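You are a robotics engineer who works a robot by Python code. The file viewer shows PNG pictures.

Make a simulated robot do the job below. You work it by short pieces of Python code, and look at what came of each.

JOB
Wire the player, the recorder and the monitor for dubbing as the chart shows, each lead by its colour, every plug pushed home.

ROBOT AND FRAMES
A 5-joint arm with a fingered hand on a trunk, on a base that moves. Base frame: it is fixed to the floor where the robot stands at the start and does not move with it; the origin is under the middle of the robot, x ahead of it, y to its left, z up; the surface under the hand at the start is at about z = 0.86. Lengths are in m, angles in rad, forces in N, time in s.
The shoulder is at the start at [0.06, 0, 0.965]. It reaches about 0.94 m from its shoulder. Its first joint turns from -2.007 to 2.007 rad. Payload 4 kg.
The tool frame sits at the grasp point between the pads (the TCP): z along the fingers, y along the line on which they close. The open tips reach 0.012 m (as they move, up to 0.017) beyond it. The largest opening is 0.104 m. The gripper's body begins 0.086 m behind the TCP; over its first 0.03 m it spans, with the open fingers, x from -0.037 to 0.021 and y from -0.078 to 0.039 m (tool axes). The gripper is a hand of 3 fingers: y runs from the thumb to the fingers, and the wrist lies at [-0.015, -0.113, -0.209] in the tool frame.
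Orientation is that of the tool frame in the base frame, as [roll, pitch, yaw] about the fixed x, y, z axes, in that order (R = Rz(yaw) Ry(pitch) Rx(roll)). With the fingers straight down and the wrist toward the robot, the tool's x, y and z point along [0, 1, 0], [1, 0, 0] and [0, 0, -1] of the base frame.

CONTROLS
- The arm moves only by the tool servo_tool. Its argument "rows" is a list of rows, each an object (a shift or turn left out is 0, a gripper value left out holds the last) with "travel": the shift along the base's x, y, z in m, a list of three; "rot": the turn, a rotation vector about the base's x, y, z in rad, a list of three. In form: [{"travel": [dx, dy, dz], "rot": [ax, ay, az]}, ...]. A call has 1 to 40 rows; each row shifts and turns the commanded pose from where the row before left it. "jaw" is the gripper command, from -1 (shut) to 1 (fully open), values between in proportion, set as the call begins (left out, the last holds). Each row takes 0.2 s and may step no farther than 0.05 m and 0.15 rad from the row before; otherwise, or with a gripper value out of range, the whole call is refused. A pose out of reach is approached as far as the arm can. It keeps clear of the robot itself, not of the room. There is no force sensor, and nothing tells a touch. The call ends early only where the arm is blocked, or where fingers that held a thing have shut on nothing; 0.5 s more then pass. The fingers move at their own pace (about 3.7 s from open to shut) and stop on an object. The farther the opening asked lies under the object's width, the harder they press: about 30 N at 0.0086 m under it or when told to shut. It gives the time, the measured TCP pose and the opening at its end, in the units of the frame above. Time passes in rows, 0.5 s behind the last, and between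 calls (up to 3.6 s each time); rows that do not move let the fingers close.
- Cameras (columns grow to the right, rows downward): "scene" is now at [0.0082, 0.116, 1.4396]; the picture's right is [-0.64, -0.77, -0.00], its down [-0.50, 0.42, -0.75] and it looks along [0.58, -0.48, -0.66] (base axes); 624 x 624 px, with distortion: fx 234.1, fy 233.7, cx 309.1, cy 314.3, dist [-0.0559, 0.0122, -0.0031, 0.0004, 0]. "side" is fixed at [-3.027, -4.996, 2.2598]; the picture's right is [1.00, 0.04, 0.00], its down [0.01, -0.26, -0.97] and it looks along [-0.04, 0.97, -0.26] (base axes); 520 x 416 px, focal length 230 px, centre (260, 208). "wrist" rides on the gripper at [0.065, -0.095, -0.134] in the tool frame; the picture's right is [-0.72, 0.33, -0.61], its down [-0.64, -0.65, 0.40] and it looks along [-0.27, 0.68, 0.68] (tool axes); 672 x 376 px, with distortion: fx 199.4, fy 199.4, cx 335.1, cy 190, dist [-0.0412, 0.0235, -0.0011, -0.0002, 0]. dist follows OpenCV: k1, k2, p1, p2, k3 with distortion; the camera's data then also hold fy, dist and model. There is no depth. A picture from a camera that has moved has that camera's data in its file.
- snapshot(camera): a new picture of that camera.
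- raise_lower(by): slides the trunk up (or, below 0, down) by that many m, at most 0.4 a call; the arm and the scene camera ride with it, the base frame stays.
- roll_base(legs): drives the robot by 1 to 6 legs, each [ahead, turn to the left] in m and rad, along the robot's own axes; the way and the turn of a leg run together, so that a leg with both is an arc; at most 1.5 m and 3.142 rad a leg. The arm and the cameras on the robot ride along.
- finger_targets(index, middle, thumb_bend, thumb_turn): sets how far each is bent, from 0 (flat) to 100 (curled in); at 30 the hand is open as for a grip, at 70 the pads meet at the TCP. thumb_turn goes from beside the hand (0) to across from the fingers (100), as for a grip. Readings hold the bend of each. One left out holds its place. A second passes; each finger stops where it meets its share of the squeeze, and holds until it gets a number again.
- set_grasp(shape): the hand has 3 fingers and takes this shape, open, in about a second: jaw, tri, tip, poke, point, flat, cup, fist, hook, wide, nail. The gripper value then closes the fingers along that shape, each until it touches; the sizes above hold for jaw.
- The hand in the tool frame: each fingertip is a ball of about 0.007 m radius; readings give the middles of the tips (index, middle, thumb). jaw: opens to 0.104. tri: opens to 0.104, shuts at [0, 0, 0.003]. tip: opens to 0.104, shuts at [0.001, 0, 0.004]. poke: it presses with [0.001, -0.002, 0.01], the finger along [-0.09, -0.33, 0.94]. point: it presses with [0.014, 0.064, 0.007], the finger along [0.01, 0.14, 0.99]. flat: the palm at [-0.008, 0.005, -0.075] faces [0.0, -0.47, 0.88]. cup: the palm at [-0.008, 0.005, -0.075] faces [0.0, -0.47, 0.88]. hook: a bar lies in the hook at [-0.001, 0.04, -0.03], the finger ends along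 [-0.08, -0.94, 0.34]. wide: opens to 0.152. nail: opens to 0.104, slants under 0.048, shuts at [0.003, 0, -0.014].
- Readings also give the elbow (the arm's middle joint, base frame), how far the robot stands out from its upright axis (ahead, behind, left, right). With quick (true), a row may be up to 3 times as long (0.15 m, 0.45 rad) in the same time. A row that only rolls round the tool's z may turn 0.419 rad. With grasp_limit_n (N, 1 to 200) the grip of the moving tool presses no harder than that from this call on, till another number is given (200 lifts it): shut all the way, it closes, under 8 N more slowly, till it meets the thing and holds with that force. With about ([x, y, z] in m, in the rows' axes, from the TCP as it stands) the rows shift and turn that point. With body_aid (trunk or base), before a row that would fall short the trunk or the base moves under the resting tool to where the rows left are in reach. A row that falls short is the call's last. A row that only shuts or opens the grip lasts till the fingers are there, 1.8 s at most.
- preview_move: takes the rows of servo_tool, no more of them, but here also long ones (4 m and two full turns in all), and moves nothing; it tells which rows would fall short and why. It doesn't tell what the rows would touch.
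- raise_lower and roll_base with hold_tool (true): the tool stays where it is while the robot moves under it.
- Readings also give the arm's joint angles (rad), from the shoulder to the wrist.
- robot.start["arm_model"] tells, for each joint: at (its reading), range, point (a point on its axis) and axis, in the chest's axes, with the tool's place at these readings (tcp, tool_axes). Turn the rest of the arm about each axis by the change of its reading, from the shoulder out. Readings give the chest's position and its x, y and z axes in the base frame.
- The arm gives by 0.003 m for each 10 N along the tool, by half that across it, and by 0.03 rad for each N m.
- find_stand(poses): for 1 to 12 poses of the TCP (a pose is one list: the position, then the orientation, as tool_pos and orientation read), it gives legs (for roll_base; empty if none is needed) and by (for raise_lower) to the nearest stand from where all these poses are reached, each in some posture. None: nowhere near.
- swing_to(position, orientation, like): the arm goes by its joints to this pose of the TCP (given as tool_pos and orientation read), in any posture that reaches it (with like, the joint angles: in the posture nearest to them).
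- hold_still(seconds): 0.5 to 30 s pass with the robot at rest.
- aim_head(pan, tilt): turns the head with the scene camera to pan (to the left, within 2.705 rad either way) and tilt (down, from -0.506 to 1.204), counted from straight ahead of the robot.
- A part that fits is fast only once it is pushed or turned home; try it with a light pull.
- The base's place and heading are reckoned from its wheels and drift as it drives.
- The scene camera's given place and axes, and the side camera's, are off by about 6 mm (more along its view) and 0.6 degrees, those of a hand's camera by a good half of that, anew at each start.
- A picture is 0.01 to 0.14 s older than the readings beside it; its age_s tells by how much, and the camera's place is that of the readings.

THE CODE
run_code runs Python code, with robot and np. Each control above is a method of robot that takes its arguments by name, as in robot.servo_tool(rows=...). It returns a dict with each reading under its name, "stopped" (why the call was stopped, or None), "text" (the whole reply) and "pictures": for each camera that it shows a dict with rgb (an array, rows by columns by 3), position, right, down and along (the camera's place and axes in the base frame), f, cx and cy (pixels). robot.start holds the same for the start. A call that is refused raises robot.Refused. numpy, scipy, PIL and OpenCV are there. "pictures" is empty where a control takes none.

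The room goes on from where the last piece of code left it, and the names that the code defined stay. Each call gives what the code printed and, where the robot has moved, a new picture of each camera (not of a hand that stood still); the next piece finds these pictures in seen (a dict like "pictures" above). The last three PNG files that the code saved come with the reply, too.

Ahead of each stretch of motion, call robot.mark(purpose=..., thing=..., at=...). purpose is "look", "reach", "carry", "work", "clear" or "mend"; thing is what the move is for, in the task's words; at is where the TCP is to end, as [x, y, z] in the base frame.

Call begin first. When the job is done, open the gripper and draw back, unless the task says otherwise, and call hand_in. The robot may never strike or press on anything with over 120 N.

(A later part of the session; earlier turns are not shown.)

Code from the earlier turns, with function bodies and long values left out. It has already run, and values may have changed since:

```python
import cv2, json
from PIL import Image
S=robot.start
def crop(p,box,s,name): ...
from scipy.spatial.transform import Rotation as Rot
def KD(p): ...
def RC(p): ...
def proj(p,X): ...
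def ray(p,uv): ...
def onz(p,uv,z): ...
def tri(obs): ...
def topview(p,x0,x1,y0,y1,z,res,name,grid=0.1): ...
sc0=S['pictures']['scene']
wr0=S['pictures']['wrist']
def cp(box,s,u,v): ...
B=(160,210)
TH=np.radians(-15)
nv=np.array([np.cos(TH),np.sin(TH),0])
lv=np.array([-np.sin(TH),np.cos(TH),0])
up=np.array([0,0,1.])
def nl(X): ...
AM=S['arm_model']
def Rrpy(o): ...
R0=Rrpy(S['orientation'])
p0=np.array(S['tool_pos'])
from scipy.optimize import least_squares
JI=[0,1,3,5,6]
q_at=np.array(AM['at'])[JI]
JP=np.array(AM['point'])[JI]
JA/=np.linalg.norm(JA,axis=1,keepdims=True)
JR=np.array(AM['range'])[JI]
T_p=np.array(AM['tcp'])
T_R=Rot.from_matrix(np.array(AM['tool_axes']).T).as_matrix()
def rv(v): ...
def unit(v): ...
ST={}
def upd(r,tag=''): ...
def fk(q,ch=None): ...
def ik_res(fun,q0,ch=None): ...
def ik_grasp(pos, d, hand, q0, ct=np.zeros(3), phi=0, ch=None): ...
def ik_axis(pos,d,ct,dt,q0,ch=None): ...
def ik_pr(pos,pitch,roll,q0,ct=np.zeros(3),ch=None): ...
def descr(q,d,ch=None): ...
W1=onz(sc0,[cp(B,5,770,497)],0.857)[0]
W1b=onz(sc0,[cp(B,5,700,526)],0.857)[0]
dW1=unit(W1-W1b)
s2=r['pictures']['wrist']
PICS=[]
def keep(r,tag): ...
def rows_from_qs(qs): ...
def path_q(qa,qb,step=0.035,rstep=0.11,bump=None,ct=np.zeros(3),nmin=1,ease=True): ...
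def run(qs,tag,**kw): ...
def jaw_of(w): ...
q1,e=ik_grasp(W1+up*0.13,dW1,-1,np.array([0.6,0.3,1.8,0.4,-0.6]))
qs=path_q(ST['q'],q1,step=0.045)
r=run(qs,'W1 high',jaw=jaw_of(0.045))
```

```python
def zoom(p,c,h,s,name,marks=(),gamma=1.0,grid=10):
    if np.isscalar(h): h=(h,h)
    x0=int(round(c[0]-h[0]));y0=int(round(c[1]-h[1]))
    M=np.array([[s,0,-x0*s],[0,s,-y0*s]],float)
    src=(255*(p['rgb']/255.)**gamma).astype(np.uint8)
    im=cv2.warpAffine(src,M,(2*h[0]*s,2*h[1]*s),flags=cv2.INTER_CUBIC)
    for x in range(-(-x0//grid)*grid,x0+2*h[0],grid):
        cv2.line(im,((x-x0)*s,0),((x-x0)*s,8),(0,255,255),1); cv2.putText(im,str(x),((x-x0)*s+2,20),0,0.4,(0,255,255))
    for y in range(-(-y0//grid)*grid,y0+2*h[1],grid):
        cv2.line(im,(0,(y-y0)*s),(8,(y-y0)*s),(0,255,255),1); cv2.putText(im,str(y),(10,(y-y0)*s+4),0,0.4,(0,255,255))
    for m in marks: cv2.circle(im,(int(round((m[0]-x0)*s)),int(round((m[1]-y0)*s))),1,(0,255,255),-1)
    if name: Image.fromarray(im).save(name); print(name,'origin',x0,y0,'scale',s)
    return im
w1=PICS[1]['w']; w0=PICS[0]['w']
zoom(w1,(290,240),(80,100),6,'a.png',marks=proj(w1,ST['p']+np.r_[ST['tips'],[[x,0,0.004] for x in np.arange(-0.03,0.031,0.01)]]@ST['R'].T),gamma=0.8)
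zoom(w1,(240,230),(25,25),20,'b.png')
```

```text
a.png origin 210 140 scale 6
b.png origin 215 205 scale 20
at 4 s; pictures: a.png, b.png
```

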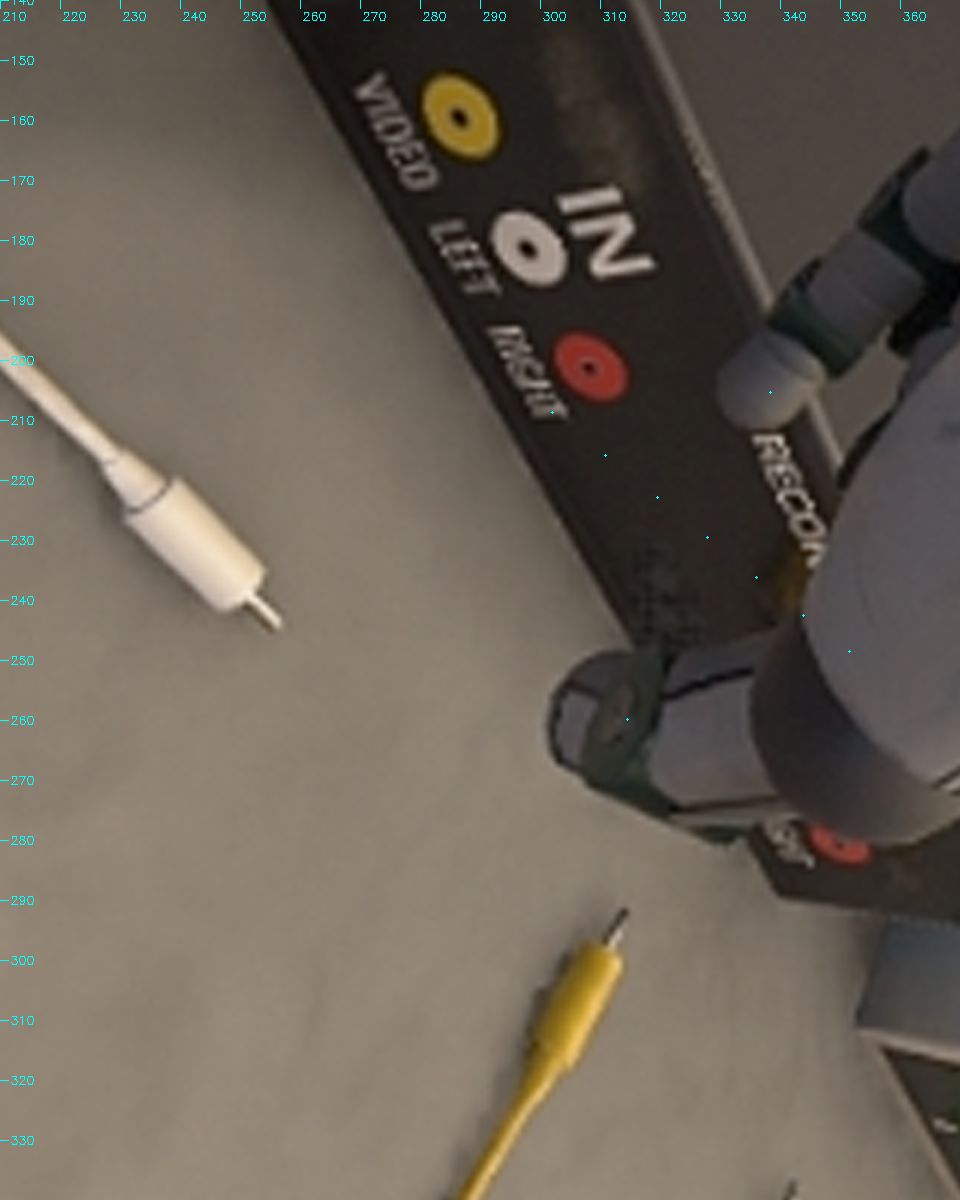

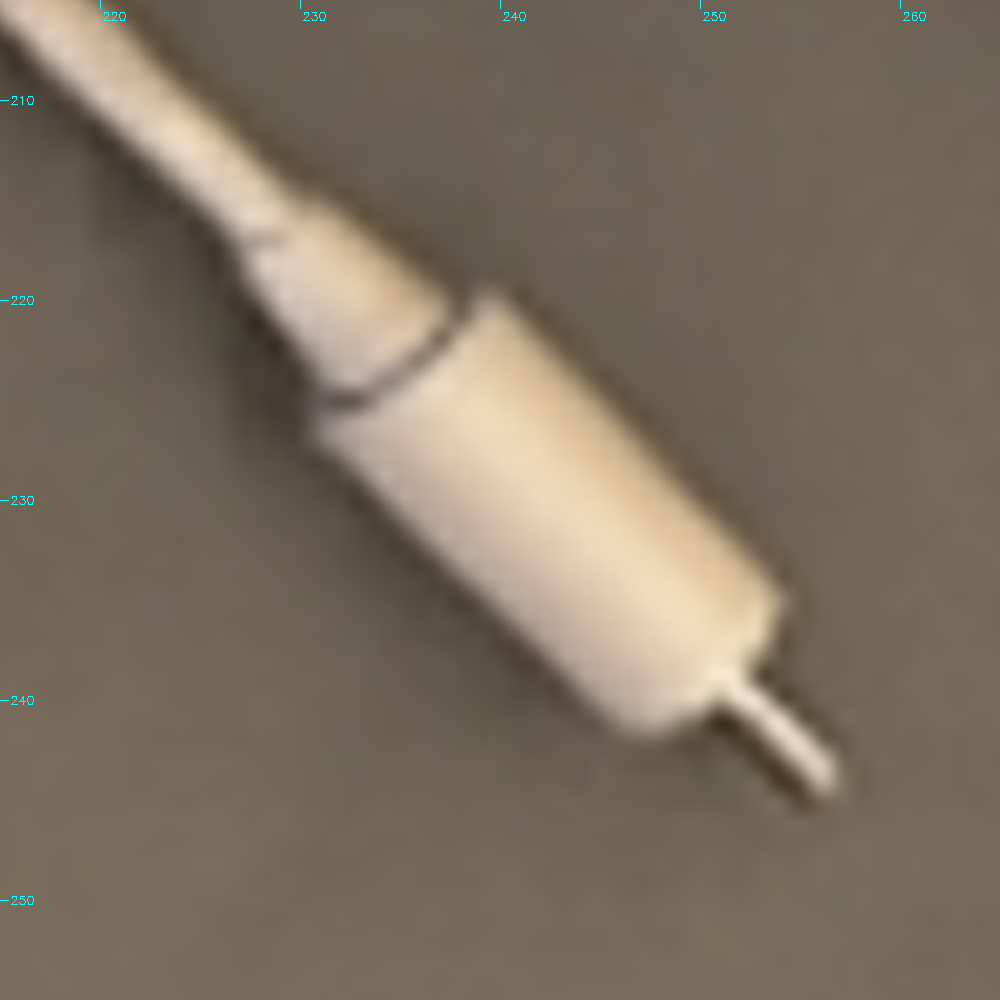

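```python
from scipy.ndimage import map_coordinates
def samp(img,uv):
    return np.stack([map_coordinates(img[...,k],[uv[...,1],uv[...,0]],order=3,mode='nearest',prefilter=False) for k in range(3)],-1)
from scipy.ndimage import spline_filter
def spl(p):
    if '_spl' not in p: p['_spl']=np.stack([spline_filter(p['rgb'][...,k].astype(float),3) for k in range(3)],-1)
    return p['_spl']
LUM=np.array([0.299,0.587,0.114])
def edges(p,uv,nrm,rng,wv=None):
    t=np.arange(-rng,rng+1e-6,0.1); pts=uv[:,None]+nrm[:,None]*t[None,:,None]
    g=(samp(spl(p),pts-0.4*nrm[:,None])-samp(spl(p),pts+0.4*nrm[:,None]))/0.8
    g=np.linalg.norm(g,axis=2) if wv is None else g@wv
    i=g.argmax(1); ok=(i>0)&(i<len(t)-1)
    return uv+nrm*t[i][:,None],g.max(1)*ok
def ring_pts(c,r,n_=None,m=36):
    n_=nv if n_ is None else n_; l_=unit(np.cross(up,n_)); a=np.linspace(0,2*np.pi,m,endpoint=False)
    return c+r*(np.outer(np.cos(a),l_)+np.outer(np.sin(a),up))
WV=dict(y=np.array([.45,.55,0]),w=LUM,r=np.array([.9,0.1,0]),g=None)
def fit_ring(p,c0,col,r0=0.0095,n_=None,rngs=(3,1.5,1.0)):
    c=np.array(c0,float); r=r0; v=unit(c-p['position']); e1=unit(np.cross(v,up)); e2=np.cross(v,e1); x=np.zeros(3)
    for rng in rngs:
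        f=lambda x:proj(p,ring_pts(c+e1*x[0]+e2*x[1],r0+x[2],n_))
        uv=f(x); tg=np.roll(uv,-1,0)-np.roll(uv,1,0); nr=np.c_[tg[:,1],-tg[:,0]]; nr/=np.linalg.norm(nr,axis=1,keepdims=True); nr*=np.sign(((uv-uv.mean(0))*nr).sum(1))[:,None]
        e,g=edges(p,uv,nr,rng,WV[col]); ok=g>0.4*np.percentile(g,75)
        s=least_squares(lambda x:((f(x)-e)*nr).sum(1)[ok],x,loss='cauchy',f_scale=0.3,x_scale=1e-3); x=s.x
    return proj(p,c+e1*x[0]+e2*x[1])[0],r0+x[2],np.std(s.fun),ok.mean()
def onplane(p,uv,n_,d0):
    d=ray(p,uv); t=(d0-p['position']@n_)/(d@n_); return p['position']+d*t[:,None]
DIM=dict(rb=0.007,Lb=0.028,r1=0.0055,r2=0.0033,Lt=0.012,rp=0.0016,Lp=0.013)
def dirv(yaw,pit): return np.array([np.cos(yaw)*np.cos(pit),np.sin(yaw)*np.cos(pit),np.sin(pit)])
def plug_sil(cam,c,d,D=None):
    # c: centre of the body's front face. returns points, outward 3D dirs, kinds
    D=D or DIM; v=cam-c; a=v@d; vp=v-a*d; h=np.linalg.norm(vp); e1=vp/h; e2=np.cross(d,e1); P=[];T=[];N=[];K=[]
    def side(s,r,k):
        for sg in(1,-1):
            ca=r/h; n_=e1*ca+sg*e2*np.sqrt(1-ca*ca); P.append(c+d*s+r*n_);N.append(n_);T.append(d);K.append(k)
    for f in np.linspace(.08,.92,12): side(-f*D['Lb'],D['rb'],'body')
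    for f in np.linspace(.35,.85,4): side(-D['Lb']-f*D['Lt'],D['r1']+(D['r2']-D['r1'])*f,'boot')
    for f in np.linspace(.45,.85,5): side(f*D['Lp'],D['rp'],'pin')
    for ang in np.radians([-70,-58,-46,-34,34,46,58,70]):
        sg=1 if a<0 else -1
        P.append(c+D['rb']*(sg*e1*np.cos(ang)+e2*np.sin(ang)));N.append(d);T.append(-sg*e1*np.sin(ang)+e2*np.cos(ang));K.append('front')
    for ang in np.radians([-75,-60,-45,-30,-15,0,15,30,45,60,75]):
        P.append(c-d*D['Lb']+D['rb']*(e1*np.cos(ang)+e2*np.sin(ang)));N.append(-d);T.append(-e1*np.sin(ang)+e2*np.cos(ang));K.append('rear')
    P.append(c+d*D['Lp']);N.append(d);T.append(e2);K.append('tip')
    return np.array(P),np.array(N),np.array(T),np.array(K)
def sil2d(p,c,d,D=None):
    P,N,T,K=plug_sil(p['position'],c,d,D); uv=proj(p,P); tg=proj(p,P+1e-4*T)-uv; nr=np.c_[tg[:,1],-tg[:,0]]; nr/=np.linalg.norm(nr,axis=1,keepdims=True)
    nr*=np.sign(((proj(p,P+1e-4*N)-uv)*nr).sum(1))[:,None]; return uv,nr,K
for nm,uv,col in [('rV',(286.5,159.5),'y'),('rL',(298,181.3),'w'),('rR',(308.2,201.2),'r'),('pV',(228,45),'y')]:
    c0=onplane(w1,[uv],nv,0.70)[0]; f=fit_ring(w1,c0,col); print(nm,f,nl(onplane(w1,[f[0]],nv,0.70)))
zoom(w0,(141,208),(22,22),20,'a.png'); zoom(w1,(306,306),(22,22),20,'b.png'); zoom(w1,(370,338),(50,36),12,'c.png')
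```

```text
rV (array([286.6498, 159.4675]), np.float64(0.009882678011402055), np.float64(0.12193244600497972), np.float64(1.0)) [[ 0.7    -0.1515  0.8911]]
rL (array([298.096 , 181.4012]), np.float64(0.010049563099417185), np.float64(0.08967683218857125), np.float64(1.0)) [[ 0.7    -0.187   0.8913]]
rR (array([308.331, 201.184]), np.float64(0.00999578665274069), np.float64(0.0832495747863225), np.float64(1.0)) [[ 0.7    -0.2225  0.8914]]
pV (array([227.5488,  44.8836]), np.float64(0.0098569243229839), np.float64(0.13774919860576187), np.float64(1.0)) [[ 0.7    -0.0108  0.8905]]
a.png origin 119 186 scale 20
b.png origin 284 284 scale 20
c.png origin 320 302 scale 12
at 4 s; pictures: a.png, b.png, c.png
```

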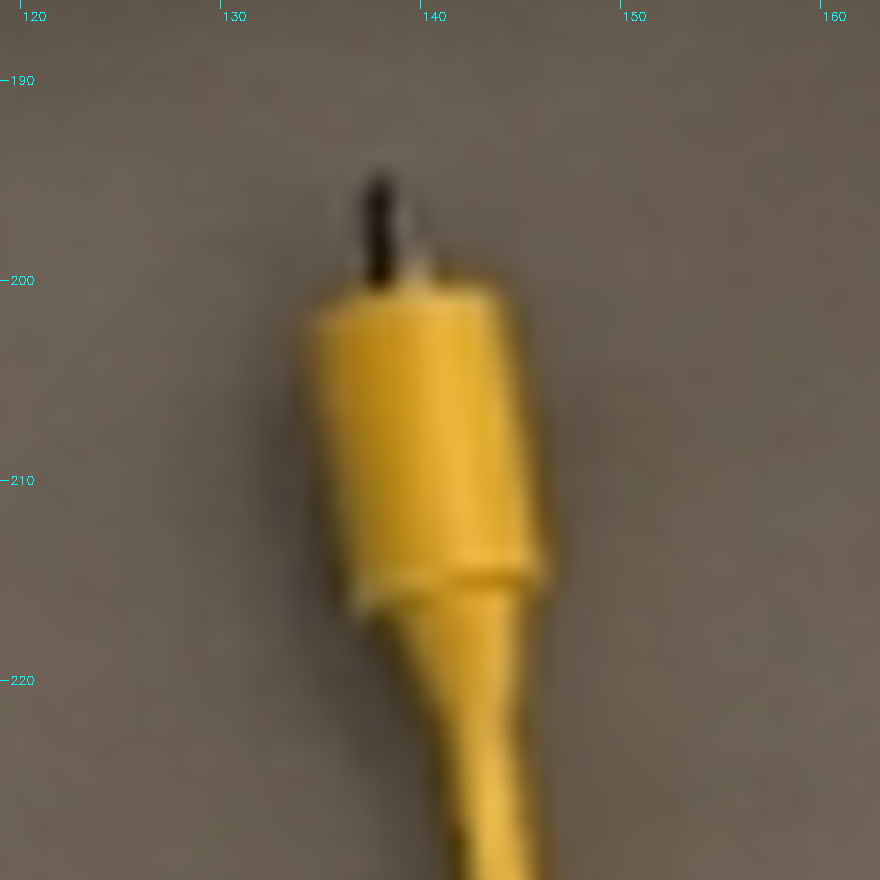

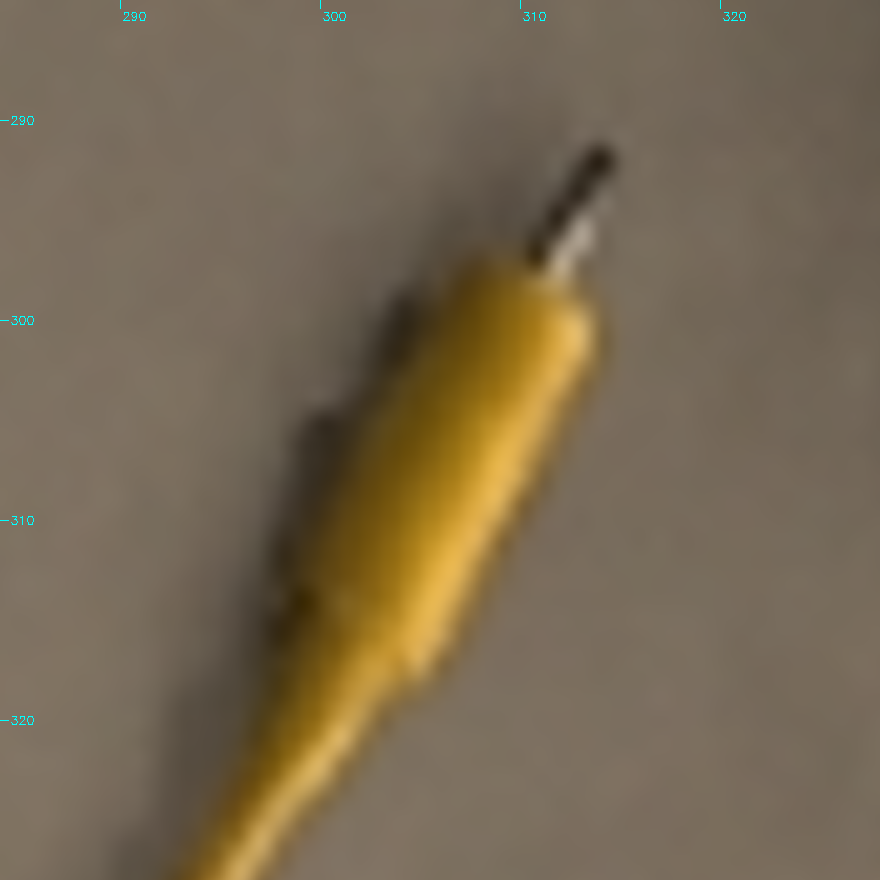

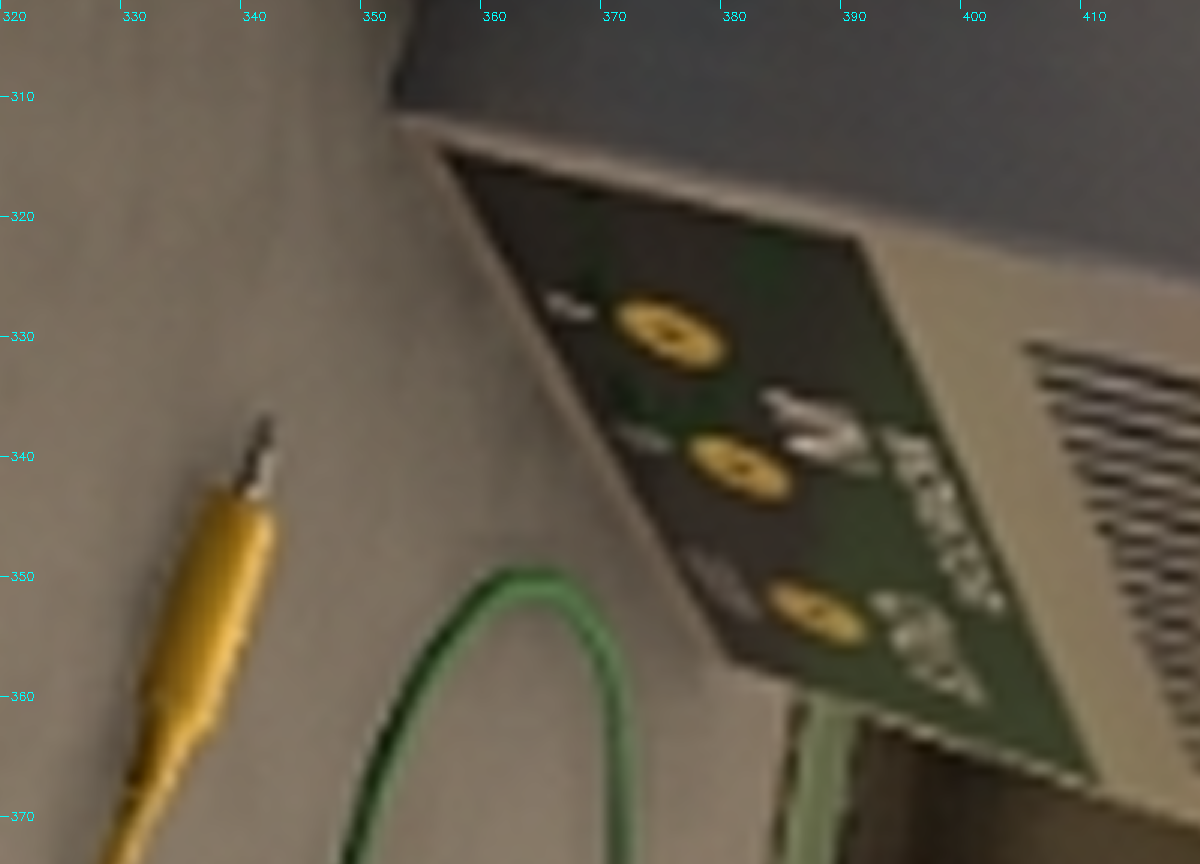

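```python
for nm,a,b in [('mA',(248.6,157.1),(375.9,329.8)),('mB',(267,156.5),(381.7,341)),('mO',(286.4,155.6),(388.2,353.1))]:
    fa=fit_ring(w0,onplane(w0,[a],nv,0.70)[0],'y'); fb=fit_ring(w1,onplane(w1,[b],nv,0.70)[0],'y')
    X,e=tri([(w0,fa[0]),(w1,fb[0])]); print(nm,nl(X),e,fa[1:],fb[1:])
for a,b in [((138.4,194.6),(314.4,291.3)),((141.4,215.8),(302.1,315.5)),((221.5,186.8),(342.3,336.7))]:
    X,e=tri([(w0,a),(w1,b)]); print(nl(X),e)
print(nl(onz(w1,[(256.3,244.3),(235.1,223.1),(229,216.2),(230.6,226.7),(239.6,219.5)],0.864)))
print(tri([(sc0,cp(B,5,770,497)),(w1,(242.5,230.6))]))
```

```text
mA [[ 0.6916 -0.5739  0.9011]] [array([0.03, 0.09]), array([ 0.03, -0.09])] (np.float64(0.009646335732844468), np.float64(0.09197091560966694), np.float64(1.0)) (np.float64(0.009971834518852446), np.float64(0.1032934707507045), np.float64(1.0))
mB [[ 0.6918 -0.6236  0.9012]] [array([0.03, 0.1 ]), array([ 0.03, -0.11])] (np.float64(0.009765622062240612), np.float64(0.13572064427108999), np.float64(1.0)) (np.float64(0.009901621886694972), np.float64(0.11344547700621134), np.float64(1.0))
mO [[ 0.6914 -0.6829  0.9019]] [array([0.02, 0.07]), array([ 0.01, -0.08])] (np.float64(0.009411734315714638), np.float64(0.11829841733260597), np.float64(1.0)) (np.float64(0.009813693766923984), np.float64(0.12624187514146157), np.float64(1.0))
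[[ 0.6408 -0.3644  0.8647]] [array([0.08, 0.17]), array([ 0.11, -0.17])]
[[ 0.5989 -0.3623  0.8661]] [array([0.02, 0.04]), array([ 0.02, -0.06])]
[[ 0.6359 -0.504   0.8652]] [array([0.05, 0.13]), array([ 0.08, -0.16])]
[[ 0.6089 -0.2212  0.864 ]
 [ 0.6035 -0.1816  0.864 ]
 [ 0.6026 -0.1707  0.864 ]
 [ 0.5969 -0.1813  0.864 ]
 [ 0.6104 -0.182   0.864 ]]
(array([ 0.5372, -0.3479,  0.8564]), [array([ 0.28, -0.13]), array([-0.59, -0.71])])
at 4 s; pictures: none, as the robot has not moved
```

```python
def plug_edges(p,c,d,rng,col,D=None,kinds=('body','boot','front','rear','pin','tip'),mask=None):
    uv,nr,K=sil2d(p,c,d,D)
    wv=dict(w=LUM,y=np.array([.55,.45,-1.0]),r=np.array([1,-.75,-.45]),g=np.array([-1,1.2,-.2]))[col]
    e,g=edges(p,uv,nr,rng,wv)
    m=np.isin(K,['rear']); e[m],g[m]=edges(p,uv[m],nr[m],rng,LUM)
    m=np.isin(K,['pin','tip']); e[m],g[m]=edges(p,uv[m],nr[m],min(rng,1.0),None)
    ok=(g>8)&np.isin(K,kinds)
    if mask is not None: ok&=mask(uv)
    return e,nr,ok
def fit_plug_z(p,c0,yaw0,col,kinds=('body','boot','front','rear'),free=(),rngs=(3,2,1.2,1.0),mask=None,name=None):
    D=dict(DIM); x=np.r_[c0[0],c0[1],yaw0,[D[k] for k in free]]
    def un(x):
        for i,k in enumerate(free): D[k]=x[3+i]
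        return np.array([x[0],x[1],c0[2]]),dirv(x[2],0),D
    for rng in rngs:
        c,d,_=un(x); e,nr,ok=plug_edges(p,c,d,rng,col,D,kinds,mask)
        s=least_squares(lambda x:((sil2d(p,*un(x))[0]-e)*nr).sum(1)[ok],x,loss='cauchy',f_scale=0.4,x_scale=np.r_[1e-3,1e-3,.05,[1e-3]*len(free)]); x=s.x
    c,d,D=un(x)
    if name: 
        uv=sil2d(p,c,d,D)[0]; h=int(np.abs(uv-uv.mean(0)).max()+8); zoom(p,uv.mean(0),h,max(6,int(350/h)),name,marks=uv)
    print('plug',c,'nl',nl(c)[0],'yaw %.2f rms %.2f n %d'%(np.degrees(x[2]),np.std(s.fun),ok.sum()),{k:round(float(D[k]),5) for k in free})
    return c,d,D
DIM.update(rb=0.0065,Lb=0.027,Lt=0.011)
c0=onz(w1,[(250,238)],0.8655)[0]
cW,dW,D=fit_plug_z(w1,c0,np.radians(-97),'w',kinds=('body','boot','front','rear','pin','tip'),free=('rb','Lb','r1','r2','Lp','rp'),name='a.png')
CT=np.array([0.0005,0,0.0035])
G=cW-dW*0.017
q2,e=ik_grasp(G+up*0.03,dW,-1,ST['q'],ct=CT); print(descr(q2,dW))
r=run(path_q(ST['q'],q2),'W1 low',jaw=jaw_of(0.03))
```

```text
code7:37: RuntimeWarning: invalid value encountered in sqrt
  ca=r/h; n_=e1*ca+sg*e2*np.sqrt(1-ca*ca); P.append(c+d*s+r*n_);N.append(n_);T.append(d);K.append(k)
a.png origin 220 208 scale 15
plug [ 0.5323 -0.3573  0.8655] nl [ 0.6067 -0.2074  0.8655] yaw -96.87 rms 0.16 n 61 {'rb': 0.00586, 'Lb': 0.02781, 'r1': 0.00393, 'r2': 0.00231, 'Lp': 0.0131, 'rp': 0.00084}
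q=[ 0.605  0.321  1.881  0.191 -0.624] beta=23.4 phi=0.0 cam=[ 0.4941 -0.0913  0.996 ]
[2 W1 low] t=5.5 stopped=None p=[ 0.5365 -0.3384  0.8996] q=[ 0.606  0.323  1.88   0.188 -0.625] w=0.0258 bend=[59.0, 93.0, 61.0, 100.0] tips=[[0.0007, 0.0206, 0.0039], [-0.0091, -0.0048, -0.0467], [0.0003, -0.0211, 0.0034]] cp=[-0.0006 -0.0006  0.9657]
   q err [ 0.0006  0.0021 -0.0014 -0.0029 -0.0011]
at 6 s; pictures: scene, wrist, side, a.png
```

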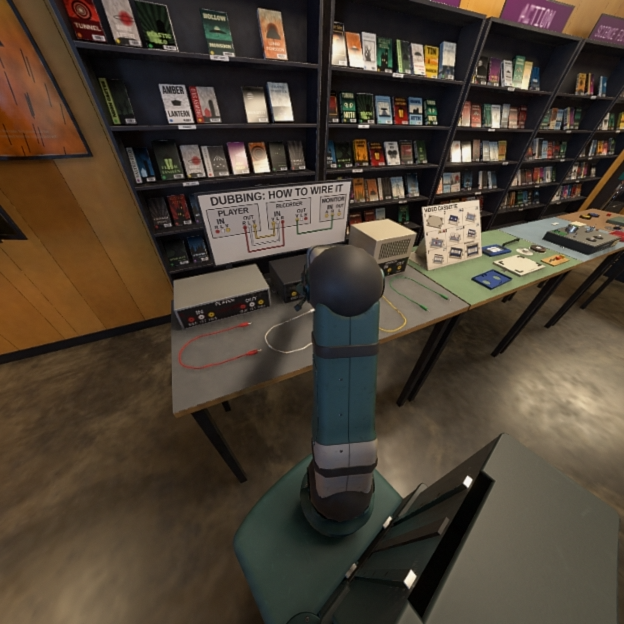

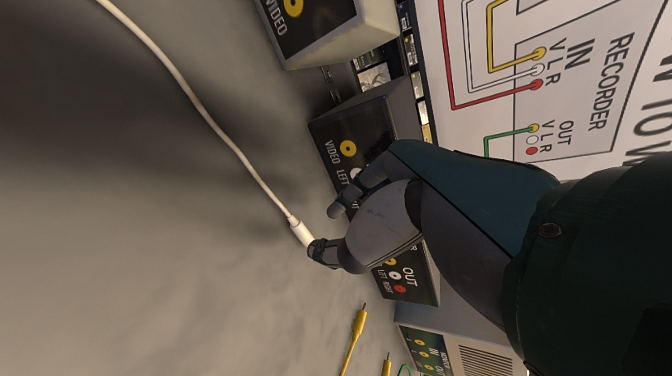

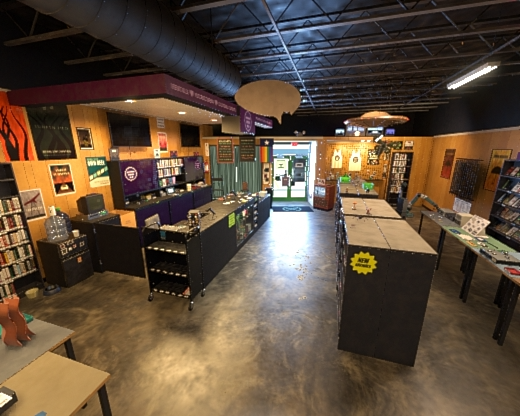

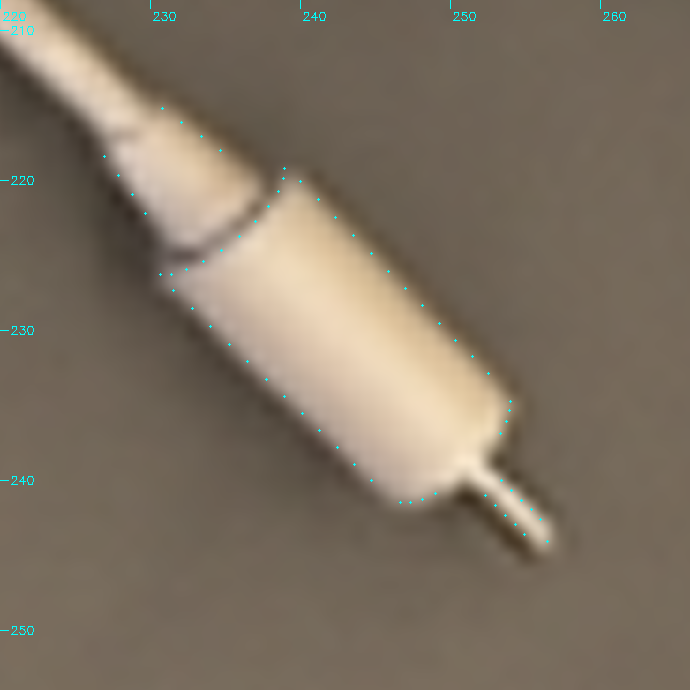

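```python
w2=PICS[2]['w']
DIM.update(rb=0.006,Lb=0.028,r1=0.004,r2=0.0025,Lp=0.013,rp=0.0012,Lt=0.012)
zoom(w2,(320,230),(50,45),11,'a.png',marks=np.r_[proj(w2,ST['p']+ST['tips']@ST['R'].T),sil2d(w2,cW,dW)[0]],gamma=0.7)
def W(n,l,z): return n*nv+l*lv+z*up
SOCK={'pIR':(0.243,'r'),'pIL':(0.209,'w'),'pIV':(0.175,'y'),'pR':(0.054,'r'),'pL':(0.02,'w'),'pV':(-0.014,'y'),'rV':(-0.149,'y'),'rL':(-0.183,'w'),'rR':(-0.217,'r'),'oV':(-0.333,'y'),'oL':(-0.367,'w'),'oR':(-0.401,'r'),'mA':(-0.5739,'y'),'mB':(-0.6236,'y'),'mO':(-0.683,'y')}
SP={k:W(0.6915,v[0],0.9) for k,v in SOCK.items()}
for i,nm in enumerate(['w0','w1','w2']):
    p=PICS[i]['w']; print(nm,{k:np.round(proj(p,X)[0],1).tolist() for k,X in SP.items()})
zoom(w2,(380,300),(60,75),7,'b.png',marks=proj(w2,list(SP.values())))
for P in PICS:
    print((P['w']['position']-P['p'])@P['R'], Rot.from_matrix((RC(P['w'])@P['R']).T).as_rotvec(), fk(P['q'])[0]-P['p'], Rot.from_matrix(fk(P['q'])[1]@P['R'].T).as_rotvec())
```

```text
a.png origin 270 185 scale 11
w0 {'pIR': [-10000.0, -10000.0], 'pIL': [-10000.0, -10000.0], 'pIV': [-10000.0, -10000.0], 'pR': [-1430742.2, 23236.1], 'pL': [-176031.9, 1725.2], 'pV': [-36535.7, 214.4], 'rV': [-609.0, 152.9], 'rL': [-270.1, 158.8], 'rR': [-105.4, 161.4], 'oV': [103.0, 161.7], 'oL': [133.4, 161.1], 'oR': [158.9, 160.4], 'mA': [248.7, 157.4], 'mB': [267.0, 156.8], 'mO': [286.1, 156.2]}
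w1 {'pIR': [-3045.2, -5861.6], 'pIL': [-997.7, -2153.1], 'pIV': [-287.7, -882.1], 'pR': [179.0, -49.6], 'pL': [206.9, 3.0], 'pV': [228.1, 43.9], 'rV': [287.1, 159.2], 'rL': [298.3, 181.2], 'rR': [308.5, 201.1], 'oV': [337.0, 256.0], 'oL': [343.8, 269.1], 'oR': [350.1, 281.1], 'mA': [375.4, 329.6], 'mB': [381.1, 340.7], 'mO': [387.4, 352.8]}
w2 {'pIR': [-18937.8, -55795.2], 'pIL': [-4107.8, -13009.2], 'pIV': [-925.8, -3659.2], 'pR': [243.4, -141.8], 'pL': [273.0, -56.2], 'pV': [293.7, 1.5], 'rV': [348.0, 148.4], 'rL': [357.8, 174.9], 'rR': [366.4, 198.4], 'oV': [389.3, 261.4], 'oL': [394.5, 276.0], 'oR': [399.4, 289.2], 'mA': [418.5, 341.8], 'mB': [422.8, 353.7], 'mO': [427.6, 366.6]}
b.png origin 320 225 scale 7
[ 0.0655 -0.0943 -0.1341] [-0.6773  0.836   2.3451] [-0.0004 -0.0007  0.001 ] [-0.0004 -0.0003  0.0003]
[ 0.0647 -0.0954 -0.1336] [-0.6751  0.836   2.3434] [-0.0007 -0.0005 -0.0004] [0.0001 0.003  0.0018]
[ 0.0636 -0.0959 -0.1334] [-0.6734  0.8393  2.3468] [-0.0015 -0.002  -0.0009] [ 0.0036  0.0012 -0.0013]
at 6 s; pictures: a.png, b.png
```

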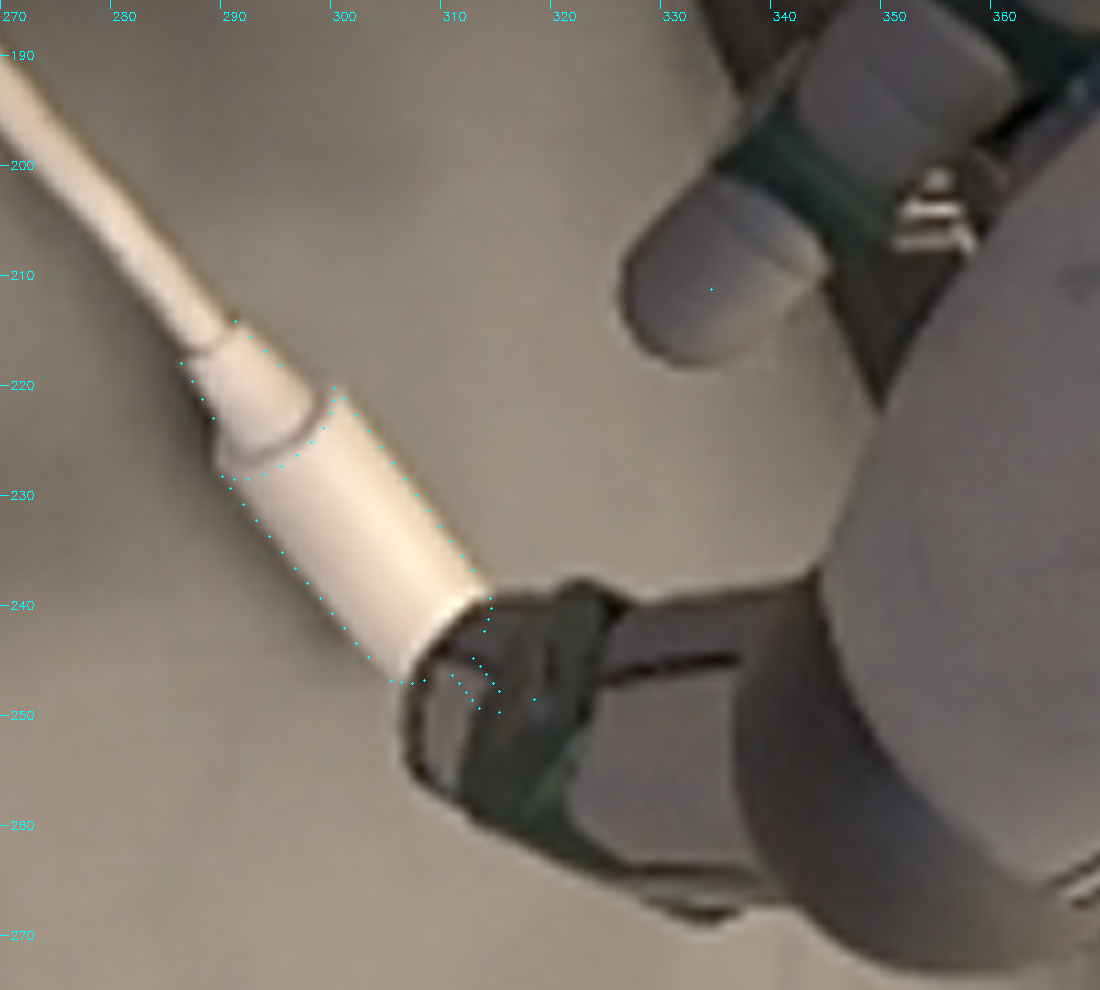

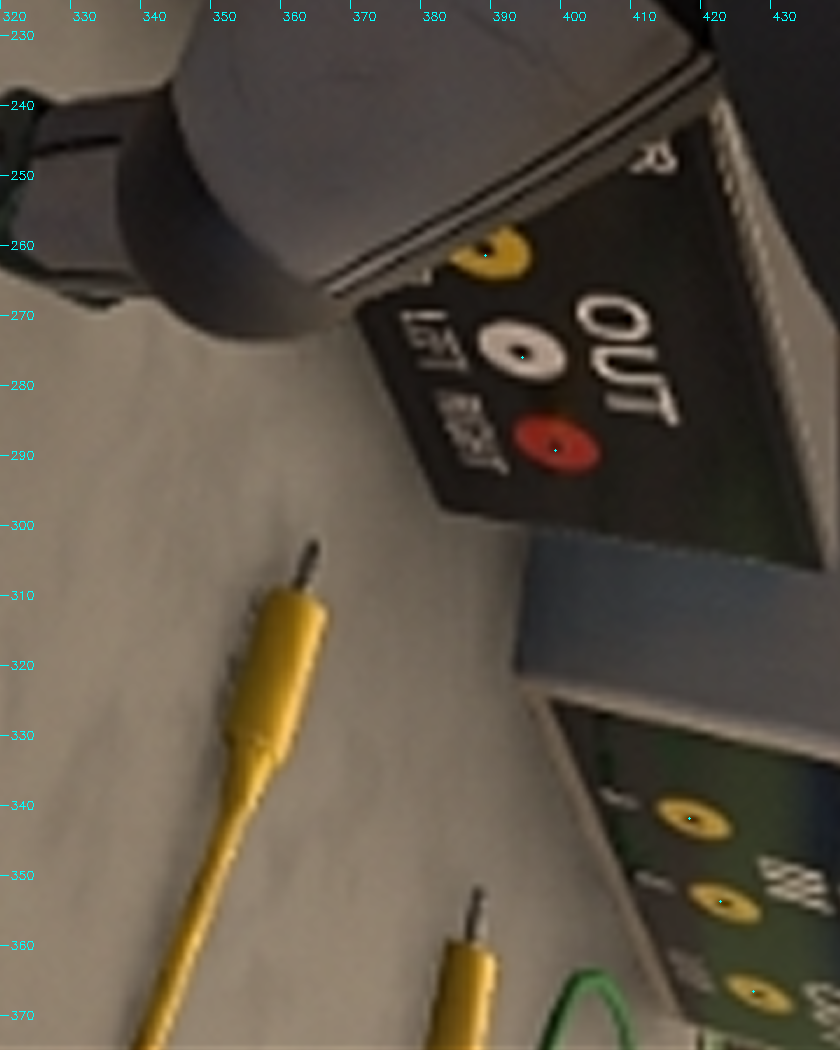

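```python
OBS=[]  # (pic index, name, uv)
def add_rings(i,names,p=None,show=True):
    p=p or PICS[i]['w']
    for k in names:
        uv,r_,rms,fr=fit_ring(p,SP[k],SOCK[k][1])
        if show: print(i,k,uv,'pred',proj(p,SP[k])[0],'r %.4f rms %.2f frac %.2f'%(r_,rms,fr))
        if rms<0.3 and fr>0.7: OBS.append((i,k,uv))
add_rings(0,['oV','oL','oR','mA','mB','mO']); add_rings(1,['pV','rV','rL','rR','mA','mB','mO']); add_rings(2,['rV','oL','oR','mA','mB','mO'])
def corr(p,h):
    # h: shift (camera axes) and rotation vector (camera axes)
    Rc=Rot.from_matrix(RC(p).T).as_matrix(); R2=Rc@rv(h[3:6]); q=dict(p); q['position']=p['position']+Rc@h[:3]; q['right'],q['down'],q['along']=R2.T; return q
names=sorted({o[1] for o in OBS})
def res(x):
    h=x[:6]; X=x[6:].reshape(-1,3); cams={i:corr(PICS[i]['w'],h) for i in {o[0] for o in OBS}}
    return np.r_[np.concatenate([proj(cams[i],X[names.index(k)])[0]-uv for i,k,uv in OBS])/0.07,h[:3]/0.003,h[3:]/0.005,(X[:,2]-X[:,2].mean())/0.0001]
s=least_squares(res,np.r_[np.zeros(6),np.array([SP[k] for k in names]).ravel()],x_scale=1e-3)
print(s.x[:6],np.sqrt(np.diag(np.linalg.inv(s.jac.T@s.jac)))[:6]); print(np.round(s.fun[:2*len(OBS)]*0.07,2))
for k,X in zip(names,s.x[6:].reshape(-1,3)): print(k,nl(X)[0])
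for P,qc in zip(PICS,[q_at,q1,q2]):
    p,R=fk(qc); print((P['w']['position']-p)@R, Rot.from_matrix((RC(P['w'])@R).T).as_rotvec())
```

```text
0 oV [102.5699 161.3425] pred [102.9936 161.7047] r 0.0095 rms 0.08 frac 1.00
0 oL [132.8727 160.6796] pred [133.3738 161.0549] r 0.0095 rms 0.11 frac 1.00
0 oR [158.2452 159.9268] pred [158.8648 160.3709] r 0.0094 rms 0.11 frac 1.00
0 mA [248.7405 157.0618] pred [248.6695 157.4308] r 0.0094 rms 0.09 frac 1.00
0 mB [267.1156 156.3862] pred [267.0348 156.808 ] r 0.0094 rms 0.14 frac 1.00
0 mO [286.3972 155.7816] pred [286.1412 156.1717] r 0.0092 rms 0.12 frac 1.00
1 pV [227.5449  44.8939] pred [228.0843  43.8973] r 0.0094 rms 0.13 frac 1.00
1 rV [286.6495 159.4633] pred [287.0529 159.2453] r 0.0094 rms 0.12 frac 1.00
1 rL [298.1002 181.4031] pred [298.3227 181.21  ] r 0.0096 rms 0.08 frac 1.00
1 rR [308.3341 201.1905] pred [308.5453 201.067 ] r 0.0096 rms 0.08 frac 1.00
1 mA [375.8345 329.7736] pred [375.3836 329.6379] r 0.0096 rms 0.11 frac 1.00
1 mB [381.6308 340.8297] pred [381.1498 340.7213] r 0.0095 rms 0.11 frac 1.00
1 mO [388.0991 353.0756] pred [387.3995 352.7619] r 0.0094 rms 0.13 frac 1.00
2 rV [347.5652 148.0478] pred [348.0175 148.4258] r 0.0095 rms 0.11 frac 1.00
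2 oL [394.4774 275.0144] pred [394.5495 275.9673] r 0.0095 rms 0.09 frac 1.00
2 oR [399.3803 288.3022] pred [399.3505 289.2195] r 0.0095 rms 0.07 frac 1.00
2 mA [419.1284 341.956 ] pred [418.4757 341.8242] r 0.0093 rms 0.09 frac 1.00
2 mB [423.526  353.9118] pred [422.8312 353.7088] r 0.0095 rms 0.10 frac 1.00
2 mO [428.4288 366.9668] pred [427.5788 366.5998] r 0.0093 rms 0.14 frac 1.00
[ 0.0022  0.0034  0.0003  0.0026 -0.002   0.0032] [0.0019 0.0006 0.0024 0.0032 0.001  0.0022]
[ 0.    0.   -0.02 -0.03 -0.   -0.    0.03  0.02  0.    0.05 -0.   -0.01
  0.   -0.    0.   -0.14  0.    0.    0.    0.   -0.05 -0.    0.01  0.04
 -0.04  0.02 -0.02  0.12 -0.01  0.03  0.    0.    0.01 -0.02  0.05 -0.06
  0.06 -0.01]
mA [ 0.6903 -0.5747  0.901 ]
mB [ 0.6905 -0.6245  0.9009]
mO [ 0.6906 -0.6845  0.9009]
oL [ 0.6903 -0.367   0.9009]
oR [ 0.6904 -0.4007  0.9009]
oV [ 0.6902 -0.3331  0.9009]
pV [ 0.6902 -0.0173  0.9009]
rL [ 0.6903 -0.1858  0.9009]
rR [ 0.6903 -0.2196  0.9009]
rV [ 0.6903 -0.1516  0.901 ]
[ 0.0662 -0.0944 -0.133 ] [-0.6773  0.8351  2.3458]
[ 0.0653 -0.0962 -0.134 ] [-0.6794  0.838   2.3438]
[ 0.0653 -0.0945 -0.1339] [-0.6805  0.8415  2.3431]
at 6 s; pictures: none, as the robot has not moved
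```

```python
HAND=np.zeros((376,672),np.uint8)
cv2.fillPoly(HAND,[np.array([(280,310),(296,240),(318,200),(335,168),(385,132),(410,132),(545,162),(565,175),(672,145),(672,376),(520,376),(495,335),(450,292),(420,252),(365,282),(330,303),(295,318)])],1)
def gray(p): return cv2.cvtColor(p['rgb'],cv2.COLOR_RGB2GRAY)
sift=cv2.SIFT_create(contrastThreshold=0.02,enable_precise_upscale=True)
def feats(p):
    if '_f' not in p:
        k,d=sift.detectAndCompute(gray(p),(1-HAND)*255); p['_f']=(np.array([x.pt for x in k]),d)
    return p['_f']
def match(a,b):
    ka,da=feats(a);kb,db=feats(b); m=cv2.BFMatcher().knnMatch(da,db,k=2)
    m=[x for x,y in m if x.distance<0.75*y.distance]
    return ka[[x.queryIdx for x in m]],kb[[x.trainIdx for x in m]]
def epi(a,b,ua,ub):
    ra=ray(a,ua);rb=ray(b,ub); n_=np.cross(ra,b['position']-a['position']); n_/=np.linalg.norm(n_,axis=1,keepdims=True); return (n_*rb).sum(1)*199.4
for a,b in [(w1,w2),(w0,w1)]:
    ua,ub=match(a,b); e=epi(a,b,ua,ub); ok=np.abs(e)<3; print(len(ua),ok.sum(),np.median(e[ok]),np.std(e[ok]))
    for u,v,x in list(zip(ua[ok],ub[ok],e[ok]))[::4]: print(np.round(u),round(x,2),nl(tri([(a,u),(b,v)])[0])[0])
```

```text
75 55 0.22730453825739547 0.43902427529583127
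[211.  52.] 0.64 [ 0.69   -0.0098  0.8724]
[225. 217.] 0.55 [ 0.5993 -0.1693  0.8628]
[280. 169.] 0.64 [ 0.6909 -0.1598  0.8799]
[371. 334.] 0.21 [ 0.6966 -0.6139  0.8771]
[384. 342.] 0.15 [ 0.6904 -0.6223  0.9073]
[398. 351.] 0.02 [ 0.6926 -0.6575  0.9323]
[419.  93.] 0.99 [ 0.8939 -0.1498  1.0517]
[443.  83.] 0.35 [ 0.8937 -0.1471  1.0891]
[474.  72.] 0.28 [ 0.8905 -0.1462  1.13  ]
[479.  72.] 0.23 [ 0.8962 -0.1493  1.1373]
[483.  89.] 0.2 [ 0.8952 -0.1751  1.1401]
[494.  78.] 0.36 [ 0.8898 -0.1631  1.1533]
[509. 131.] 0.18 [ 0.892  -0.2506  1.1714]
[512. 113.] -0.16 [ 0.8933 -0.2228  1.1748]
18 5 0.3672599655925764 0.3175636981543176
[359.  79.] 0.06 [ 0.804  -0.8515  1.1246]
[442.  59.] 0.86 [ 1.7611 -3.0332  1.167 ]
at 6 s; pictures: none, as the robot has not moved
```

```python
from scipy.sparse import lil_matrix
PLANES=[(0.6903,-0.045,0.27,0.866,0.938),(0.6903,-0.43,-0.12,0.866,0.938),(0.6903,-0.72,-0.53,0.866,1.03),(0.892,-0.52,0.12,0.99,1.27)]
LM=[]; LOBS={}   # LM: dict(X, ref, uv); LOBS[(view,lm)]=uv
CAM={}           # refined cameras in the map frame
for i in range(3): CAM[i]=corr(PICS[i]['w'],np.zeros(6))
for k in SP: SP[k]=W(0.6903,SOCK[k][0],0.9009)
for k,l in dict(pV=-0.0173,pL=0.0167,pR=0.0507,rV=-0.1516,rL=-0.1857,rR=-0.2196,mA=-0.5747,mB=-0.6245,mO=-0.6845).items(): SP[k]=W(0.6903,l,0.9009)
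GS={}
def gspl(i):
    if i not in GS: GS[i]=spline_filter(cv2.GaussianBlur(PICS[i]['w']['rgb'].astype(np.float32)@LUM.astype(np.float32),(0,0),0.6).astype(float),3)
    return GS[i]
def gs(i,uv): return map_coordinates(gspl(i),[uv[...,1],uv[...,0]],order=3,mode='nearest',prefilter=False)
HD=cv2.dilate(HAND,np.ones((7,7),np.uint8))
def visible(uv,m=8):
    u=np.round(uv).astype(int); ok=(u[:,0]>=m)&(u[:,0]<672-m)&(u[:,1]>=m)&(u[:,1]<376-m); ok[ok]&=HD[u[ok,1],u[ok,0]]==0; return ok
def new_lms(i):
    p=CAM[i]; pts=cv2.goodFeaturesToTrack(gray(p),900,0.02,7,mask=(1-HD)*255,blockSize=7).reshape(-1,2).astype(float); pts=pts[visible(pts)]
    have=np.array([uv for (v,j),uv in LOBS.items() if v==i]).reshape(-1,2); c=0
    for n0,l0,l1,z0,z1 in PLANES:
        X=onplane(p,pts,nv,n0); Y=nl(X); ok=(Y[:,1]>l0)&(Y[:,1]<l1)&(Y[:,2]>z0)&(Y[:,2]<z1)&((X-p['position'])@p['along']>0); k=0
        for uv,x in zip(pts[ok],X[ok]):
            if len(have) and np.linalg.norm(have-uv,axis=1).min()<7: continue
            if abs(unit(x-p['position'])@nv)<0.25: continue
            LM.append(dict(X=x,ref=i,uv=uv)); LOBS[(i,len(LM)-1)]=uv; c+=1;k+=1
            if k>=45: break
    return c
GRID=np.stack(np.meshgrid(np.arange(-6,7.),np.arange(-6,7.)),-1).reshape(-1,2)
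def track(i,rng=3,thr=0.9):
    p=CAM[i]; X=np.array([m['X'] for m in LM]); U=proj(p,X); c=0
    for j in np.where(visible(U))[0]:
        m=LM[j]
        if m['ref']==i or m.get('bad'): continue
        LOBS.pop((i,j),None)
        rp=CAM[m['ref']]; ur=proj(rp,onplane(p,U[j]+GRID,nv,X[j]@nv)); ur+=m['uv']-ur[84]
        A=np.c_[ur[85]-ur[84],ur[97]-ur[84]]; sv=np.linalg.svd(A)[1]
        if sv[0]>2.3 or sv[1]<0.42 or not visible(ur,1).all(): continue
        T=gs(m['ref'],ur).reshape(13,13).astype(np.float32)
        g=np.stack(np.meshgrid(np.arange(-6-rng,7.+rng),np.arange(-6-rng,7.+rng)),-1)
        cc=cv2.matchTemplate(gs(i,U[j]+g).astype(np.float32),T,cv2.TM_CCOEFF_NORMED); k=np.unravel_index(cc.argmax(),cc.shape)
        if cc.max()<0.7: continue
        u=U[j]+np.array([k[1]-rng,k[0]-rng]); T=T.ravel()
        for it in range(5):
            I=gs(i,u+GRID); gx=gs(i,u+GRID+[.25,0])-gs(i,u+GRID-[.25,0]); gy=gs(i,u+GRID+[0,.25])-gs(i,u+GRID-[0,.25])
            s=np.linalg.lstsq(np.c_[-2*gx,-2*gy,T,np.ones(169)],I,rcond=None)[0]; u=u+np.clip(s[:2],-.7,.7)
        if np.corrcoef(gs(i,u+GRID),T)[0,1]>thr and np.abs(s[:2]).max()<0.05: LOBS[(i,j)]=u; c+=1
    return c
print(new_lms(1),track(2),new_lms(2),track(1),track(0),new_lms(0),track(1),track(2))
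STAND={0:np.zeros(3)}
for P in PICS: P.setdefault('stand',0)
HE=np.zeros(6)
def standT(s): return rv([0,0,s[2]]),np.array([s[0],s[1],0])
def cam_of(i,h,s,d):
    p=corr(PICS[i]['w'],h); M,t=standT(s); p['position']=M@p['position']+t
    for k in('right','down','along'): p[k]=M@p[k]
    return corr(p,d)
DEV={}
def ba(views=None,sp=0.0004,sr=0.001,verbose=True):
    global HE
    views=sorted(views or CAM); cnt={}
    for (v,j) in LOBS:
        if v in views: cnt[j]=cnt.get(j,0)+1
    keys=[j for j in cnt if cnt[j]>=2 and not LM[j].get('bad')]; nm=sorted({o[1] for o in OBS if o[0] in views}); keys+=nm; kid={k:a for a,k in enumerate(keys)}
    ob={v:[(kid[j],uv) for (vv,j),uv in LOBS.items() if vv==v and j in kid]+[(kid[k],uv) for vv,k,uv in OBS if vv==v] for v in views}
    oi={v:np.array([o[0] for o in ob[v]],int) for v in views}; ou={v:np.array([o[1] for o in ob[v]]).reshape(-1,2) for v in views}
    sts=sorted({PICS[v]['stand'] for v in views}-{0}); ns=3*len(sts); o0=6+ns; o1=o0+6*len(views); nk=len(keys)-len(nm)
    x0=np.r_[HE,np.array([STAND[s] for s in sts]).ravel(),np.array([DEV.get(v,np.zeros(6)) for v in views]).ravel(),np.array([SP[k] if isinstance(k,str) else LM[k]['X'] for k in keys]).ravel()]
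    def st(x,v): s=PICS[v]['stand']; return np.zeros(3) if s==0 else x[6+3*sts.index(s):9+3*sts.index(s)]
    def res(x):
        X=x[o1:].reshape(-1,3); out=[]
        for a,v in enumerate(views):
            d=x[o0+6*a:o0+6*a+6]
            e=(proj(cam_of(v,x[:6],st(x,v),d),X[oi[v]])-ou[v])/np.where(oi[v]>=nk,0.06,0.15)[:,None] if len(oi[v]) else np.zeros((0,2))
            n2=(e*e).sum(1,keepdims=True)/4+1e-12; out+= [(e*np.sqrt(np.log1p(n2)/n2)).ravel(),d[:3]/sp,d[3:]/sr]
        return np.concatenate(out+[x[:3]/0.003,x[3:6]/0.005,(X[nk+1:,2]-X[nk:-1,2])/0.0001])
    r0=res(x0); Sp=lil_matrix((len(r0),len(x0)),dtype=int); r=0
    for a,v in enumerate(views):
        n=2*len(oi[v]); Sp[r:r+n,:6]=1; Sp[r:r+n+6,o0+6*a:o0+6*a+6]=1
        if PICS[v]['stand']: b=6+3*sts.index(PICS[v]['stand']); Sp[r:r+n,b:b+3]=1
        for b,j in enumerate(oi[v]): Sp[r+2*b:r+2*b+2,o1+3*j:o1+3*j+3]=1
        r+=n+6
    Sp[r:r+6,:6]=1; r+=6
    for b in range(len(nm)-1): Sp[r+b,o1+3*(nk+b)+2]=1; Sp[r+b,o1+3*(nk+b+1)+2]=1
    from scipy.optimize._numdiff import approx_derivative,group_columns
    import scipy.sparse as sps, scipy.sparse.linalg as spla
    Sp=Sp.tocsr(); gr=group_columns(Sp); x=x0; lam=1e-7; f=res(x)
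    for it in range(25):
        J=approx_derivative(res,x,method='2-point',abs_step=1e-7,f0=f,sparsity=(Sp,gr)); H=(J.T@J).tocsc(); g=J.T@f
        for tr in range(8):
            dx=-spla.spsolve((H+sps.diags(lam*H.diagonal()+1.0)).tocsc(),g); f2=res(x+dx)
            if f2@f2<f@f: break
            lam*=10
        else: break
        done=f@f-f2@f2<1e-2; x=x+dx; f=f2; lam=max(lam/10,1e-9)
        if done: break
    HE=x[:6].copy()
    for a,s in enumerate(sts): STAND[s]=x[6+3*a:9+3*a].copy()
    for a,v in enumerate(views): DEV[v]=x[o0+6*a:o0+6*a+6].copy(); CAM[v]=cam_of(v,HE,st(x,v),DEV[v])
    X=x[o1:].reshape(-1,3)
    for k,Xk in zip(keys,X):
        if isinstance(k,str): SP[k]=Xk.copy()
        else: LM[k]['X']=Xk.copy()
    if verbose:
        sd=np.sqrt(np.diag(spla.spsolve((H+sps.eye(len(x))).tocsc(),np.eye(len(x))[:,:6])[:6]))
        print('HE mm/mrad',np.round(HE*1e3,2),'+-',np.round(sd*1e3,2),{s:STAND[s] for s in sts})
        for v in views: print(v,len(oi[v]),'med err %.2f'%(np.median(np.linalg.norm(proj(CAM[v],X[oi[v]])-ou[v],axis=1)) if len(oi[v]) else 0),np.round(DEV[v]*1e3,2))
        print({k:np.round(nl(SP[k])[0],4).tolist() for k in nm})
ba()
def fit_ball(p,X,a0,a1,r0=0.007):
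    c=proj(p,X)[0]; rr=r0*199.4/np.linalg.norm(X-p['position']); a=np.radians(np.linspace(a0,a1,25)); nr=np.c_[np.cos(a),np.sin(a)]; x=np.r_[c,rr]
    for rng in(3,1.5):
        e,g=edges(p,x[:2]+x[2]*nr,nr,rng); s=least_squares(lambda x:(np.linalg.norm(e-x[:2],axis=1)-x[2])[g>5],x,loss='cauchy',f_scale=.3); x=s.x
    return x,np.r_[c,rr],np.std(s.fun)
for i in range(3):
    P=PICS[i]; pt=dict(P['w']); pt.update(position=np.array([.065,-.095,-.134])); pt['right'],pt['down'],pt['along']=rv([-0.677,0.8375,2.3447]).T
    print(fit_ball(pt,P['tips'][0],70,215))
```

```text
82 43 56 31 10 15 31 48
HE mm/mrad [-0.06  0.19 -0.05  0.14 -0.26  0.35] +- [2.08 1.7  2.53 4.01 2.93 3.22] {}
0 21 med err 0.06 [-0.12  0.26 -0.31 -1.35 -0.7   0.46]
1 82 med err 0.03 [-0.08 -0.22 -0.28  0.23 -0.49  0.24]
2 86 med err 0.03 [0.07 0.26 0.16 0.59 0.06 0.21]
{'mA': [0.6909, -0.5727, 0.9011], 'mB': [0.691, -0.6223, 0.9012], 'mO': [0.691, -0.6823, 0.9012], 'oL': [0.6911, -0.3656, 0.9011], 'oR': [0.6914, -0.3993, 0.9011], 'oV': [0.6911, -0.3319, 0.9011], 'pV': [0.6887, -0.015, 0.9011], 'rL': [0.6894, -0.182, 0.9011], 'rR': [0.6894, -0.2157, 0.9011], 'rV': [0.6777, -0.1284, 0.9011]}
(array([341.5912, 181.7589,   6.4279]), array([343.2487, 183.6205,   6.5293]), np.float64(0.07553056099588971))
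(array([337.267 , 204.6182,   7.8133]), array([337.7817, 205.8977,   7.0812]), np.float64(0.358794834504086))
(array([333.3324, 211.4134,   7.1986]), array([334.5319, 212.7684,   7.3045]), np.float64(0.09052872689391027))
at 6 s; pictures: none, as the robot has not moved
```

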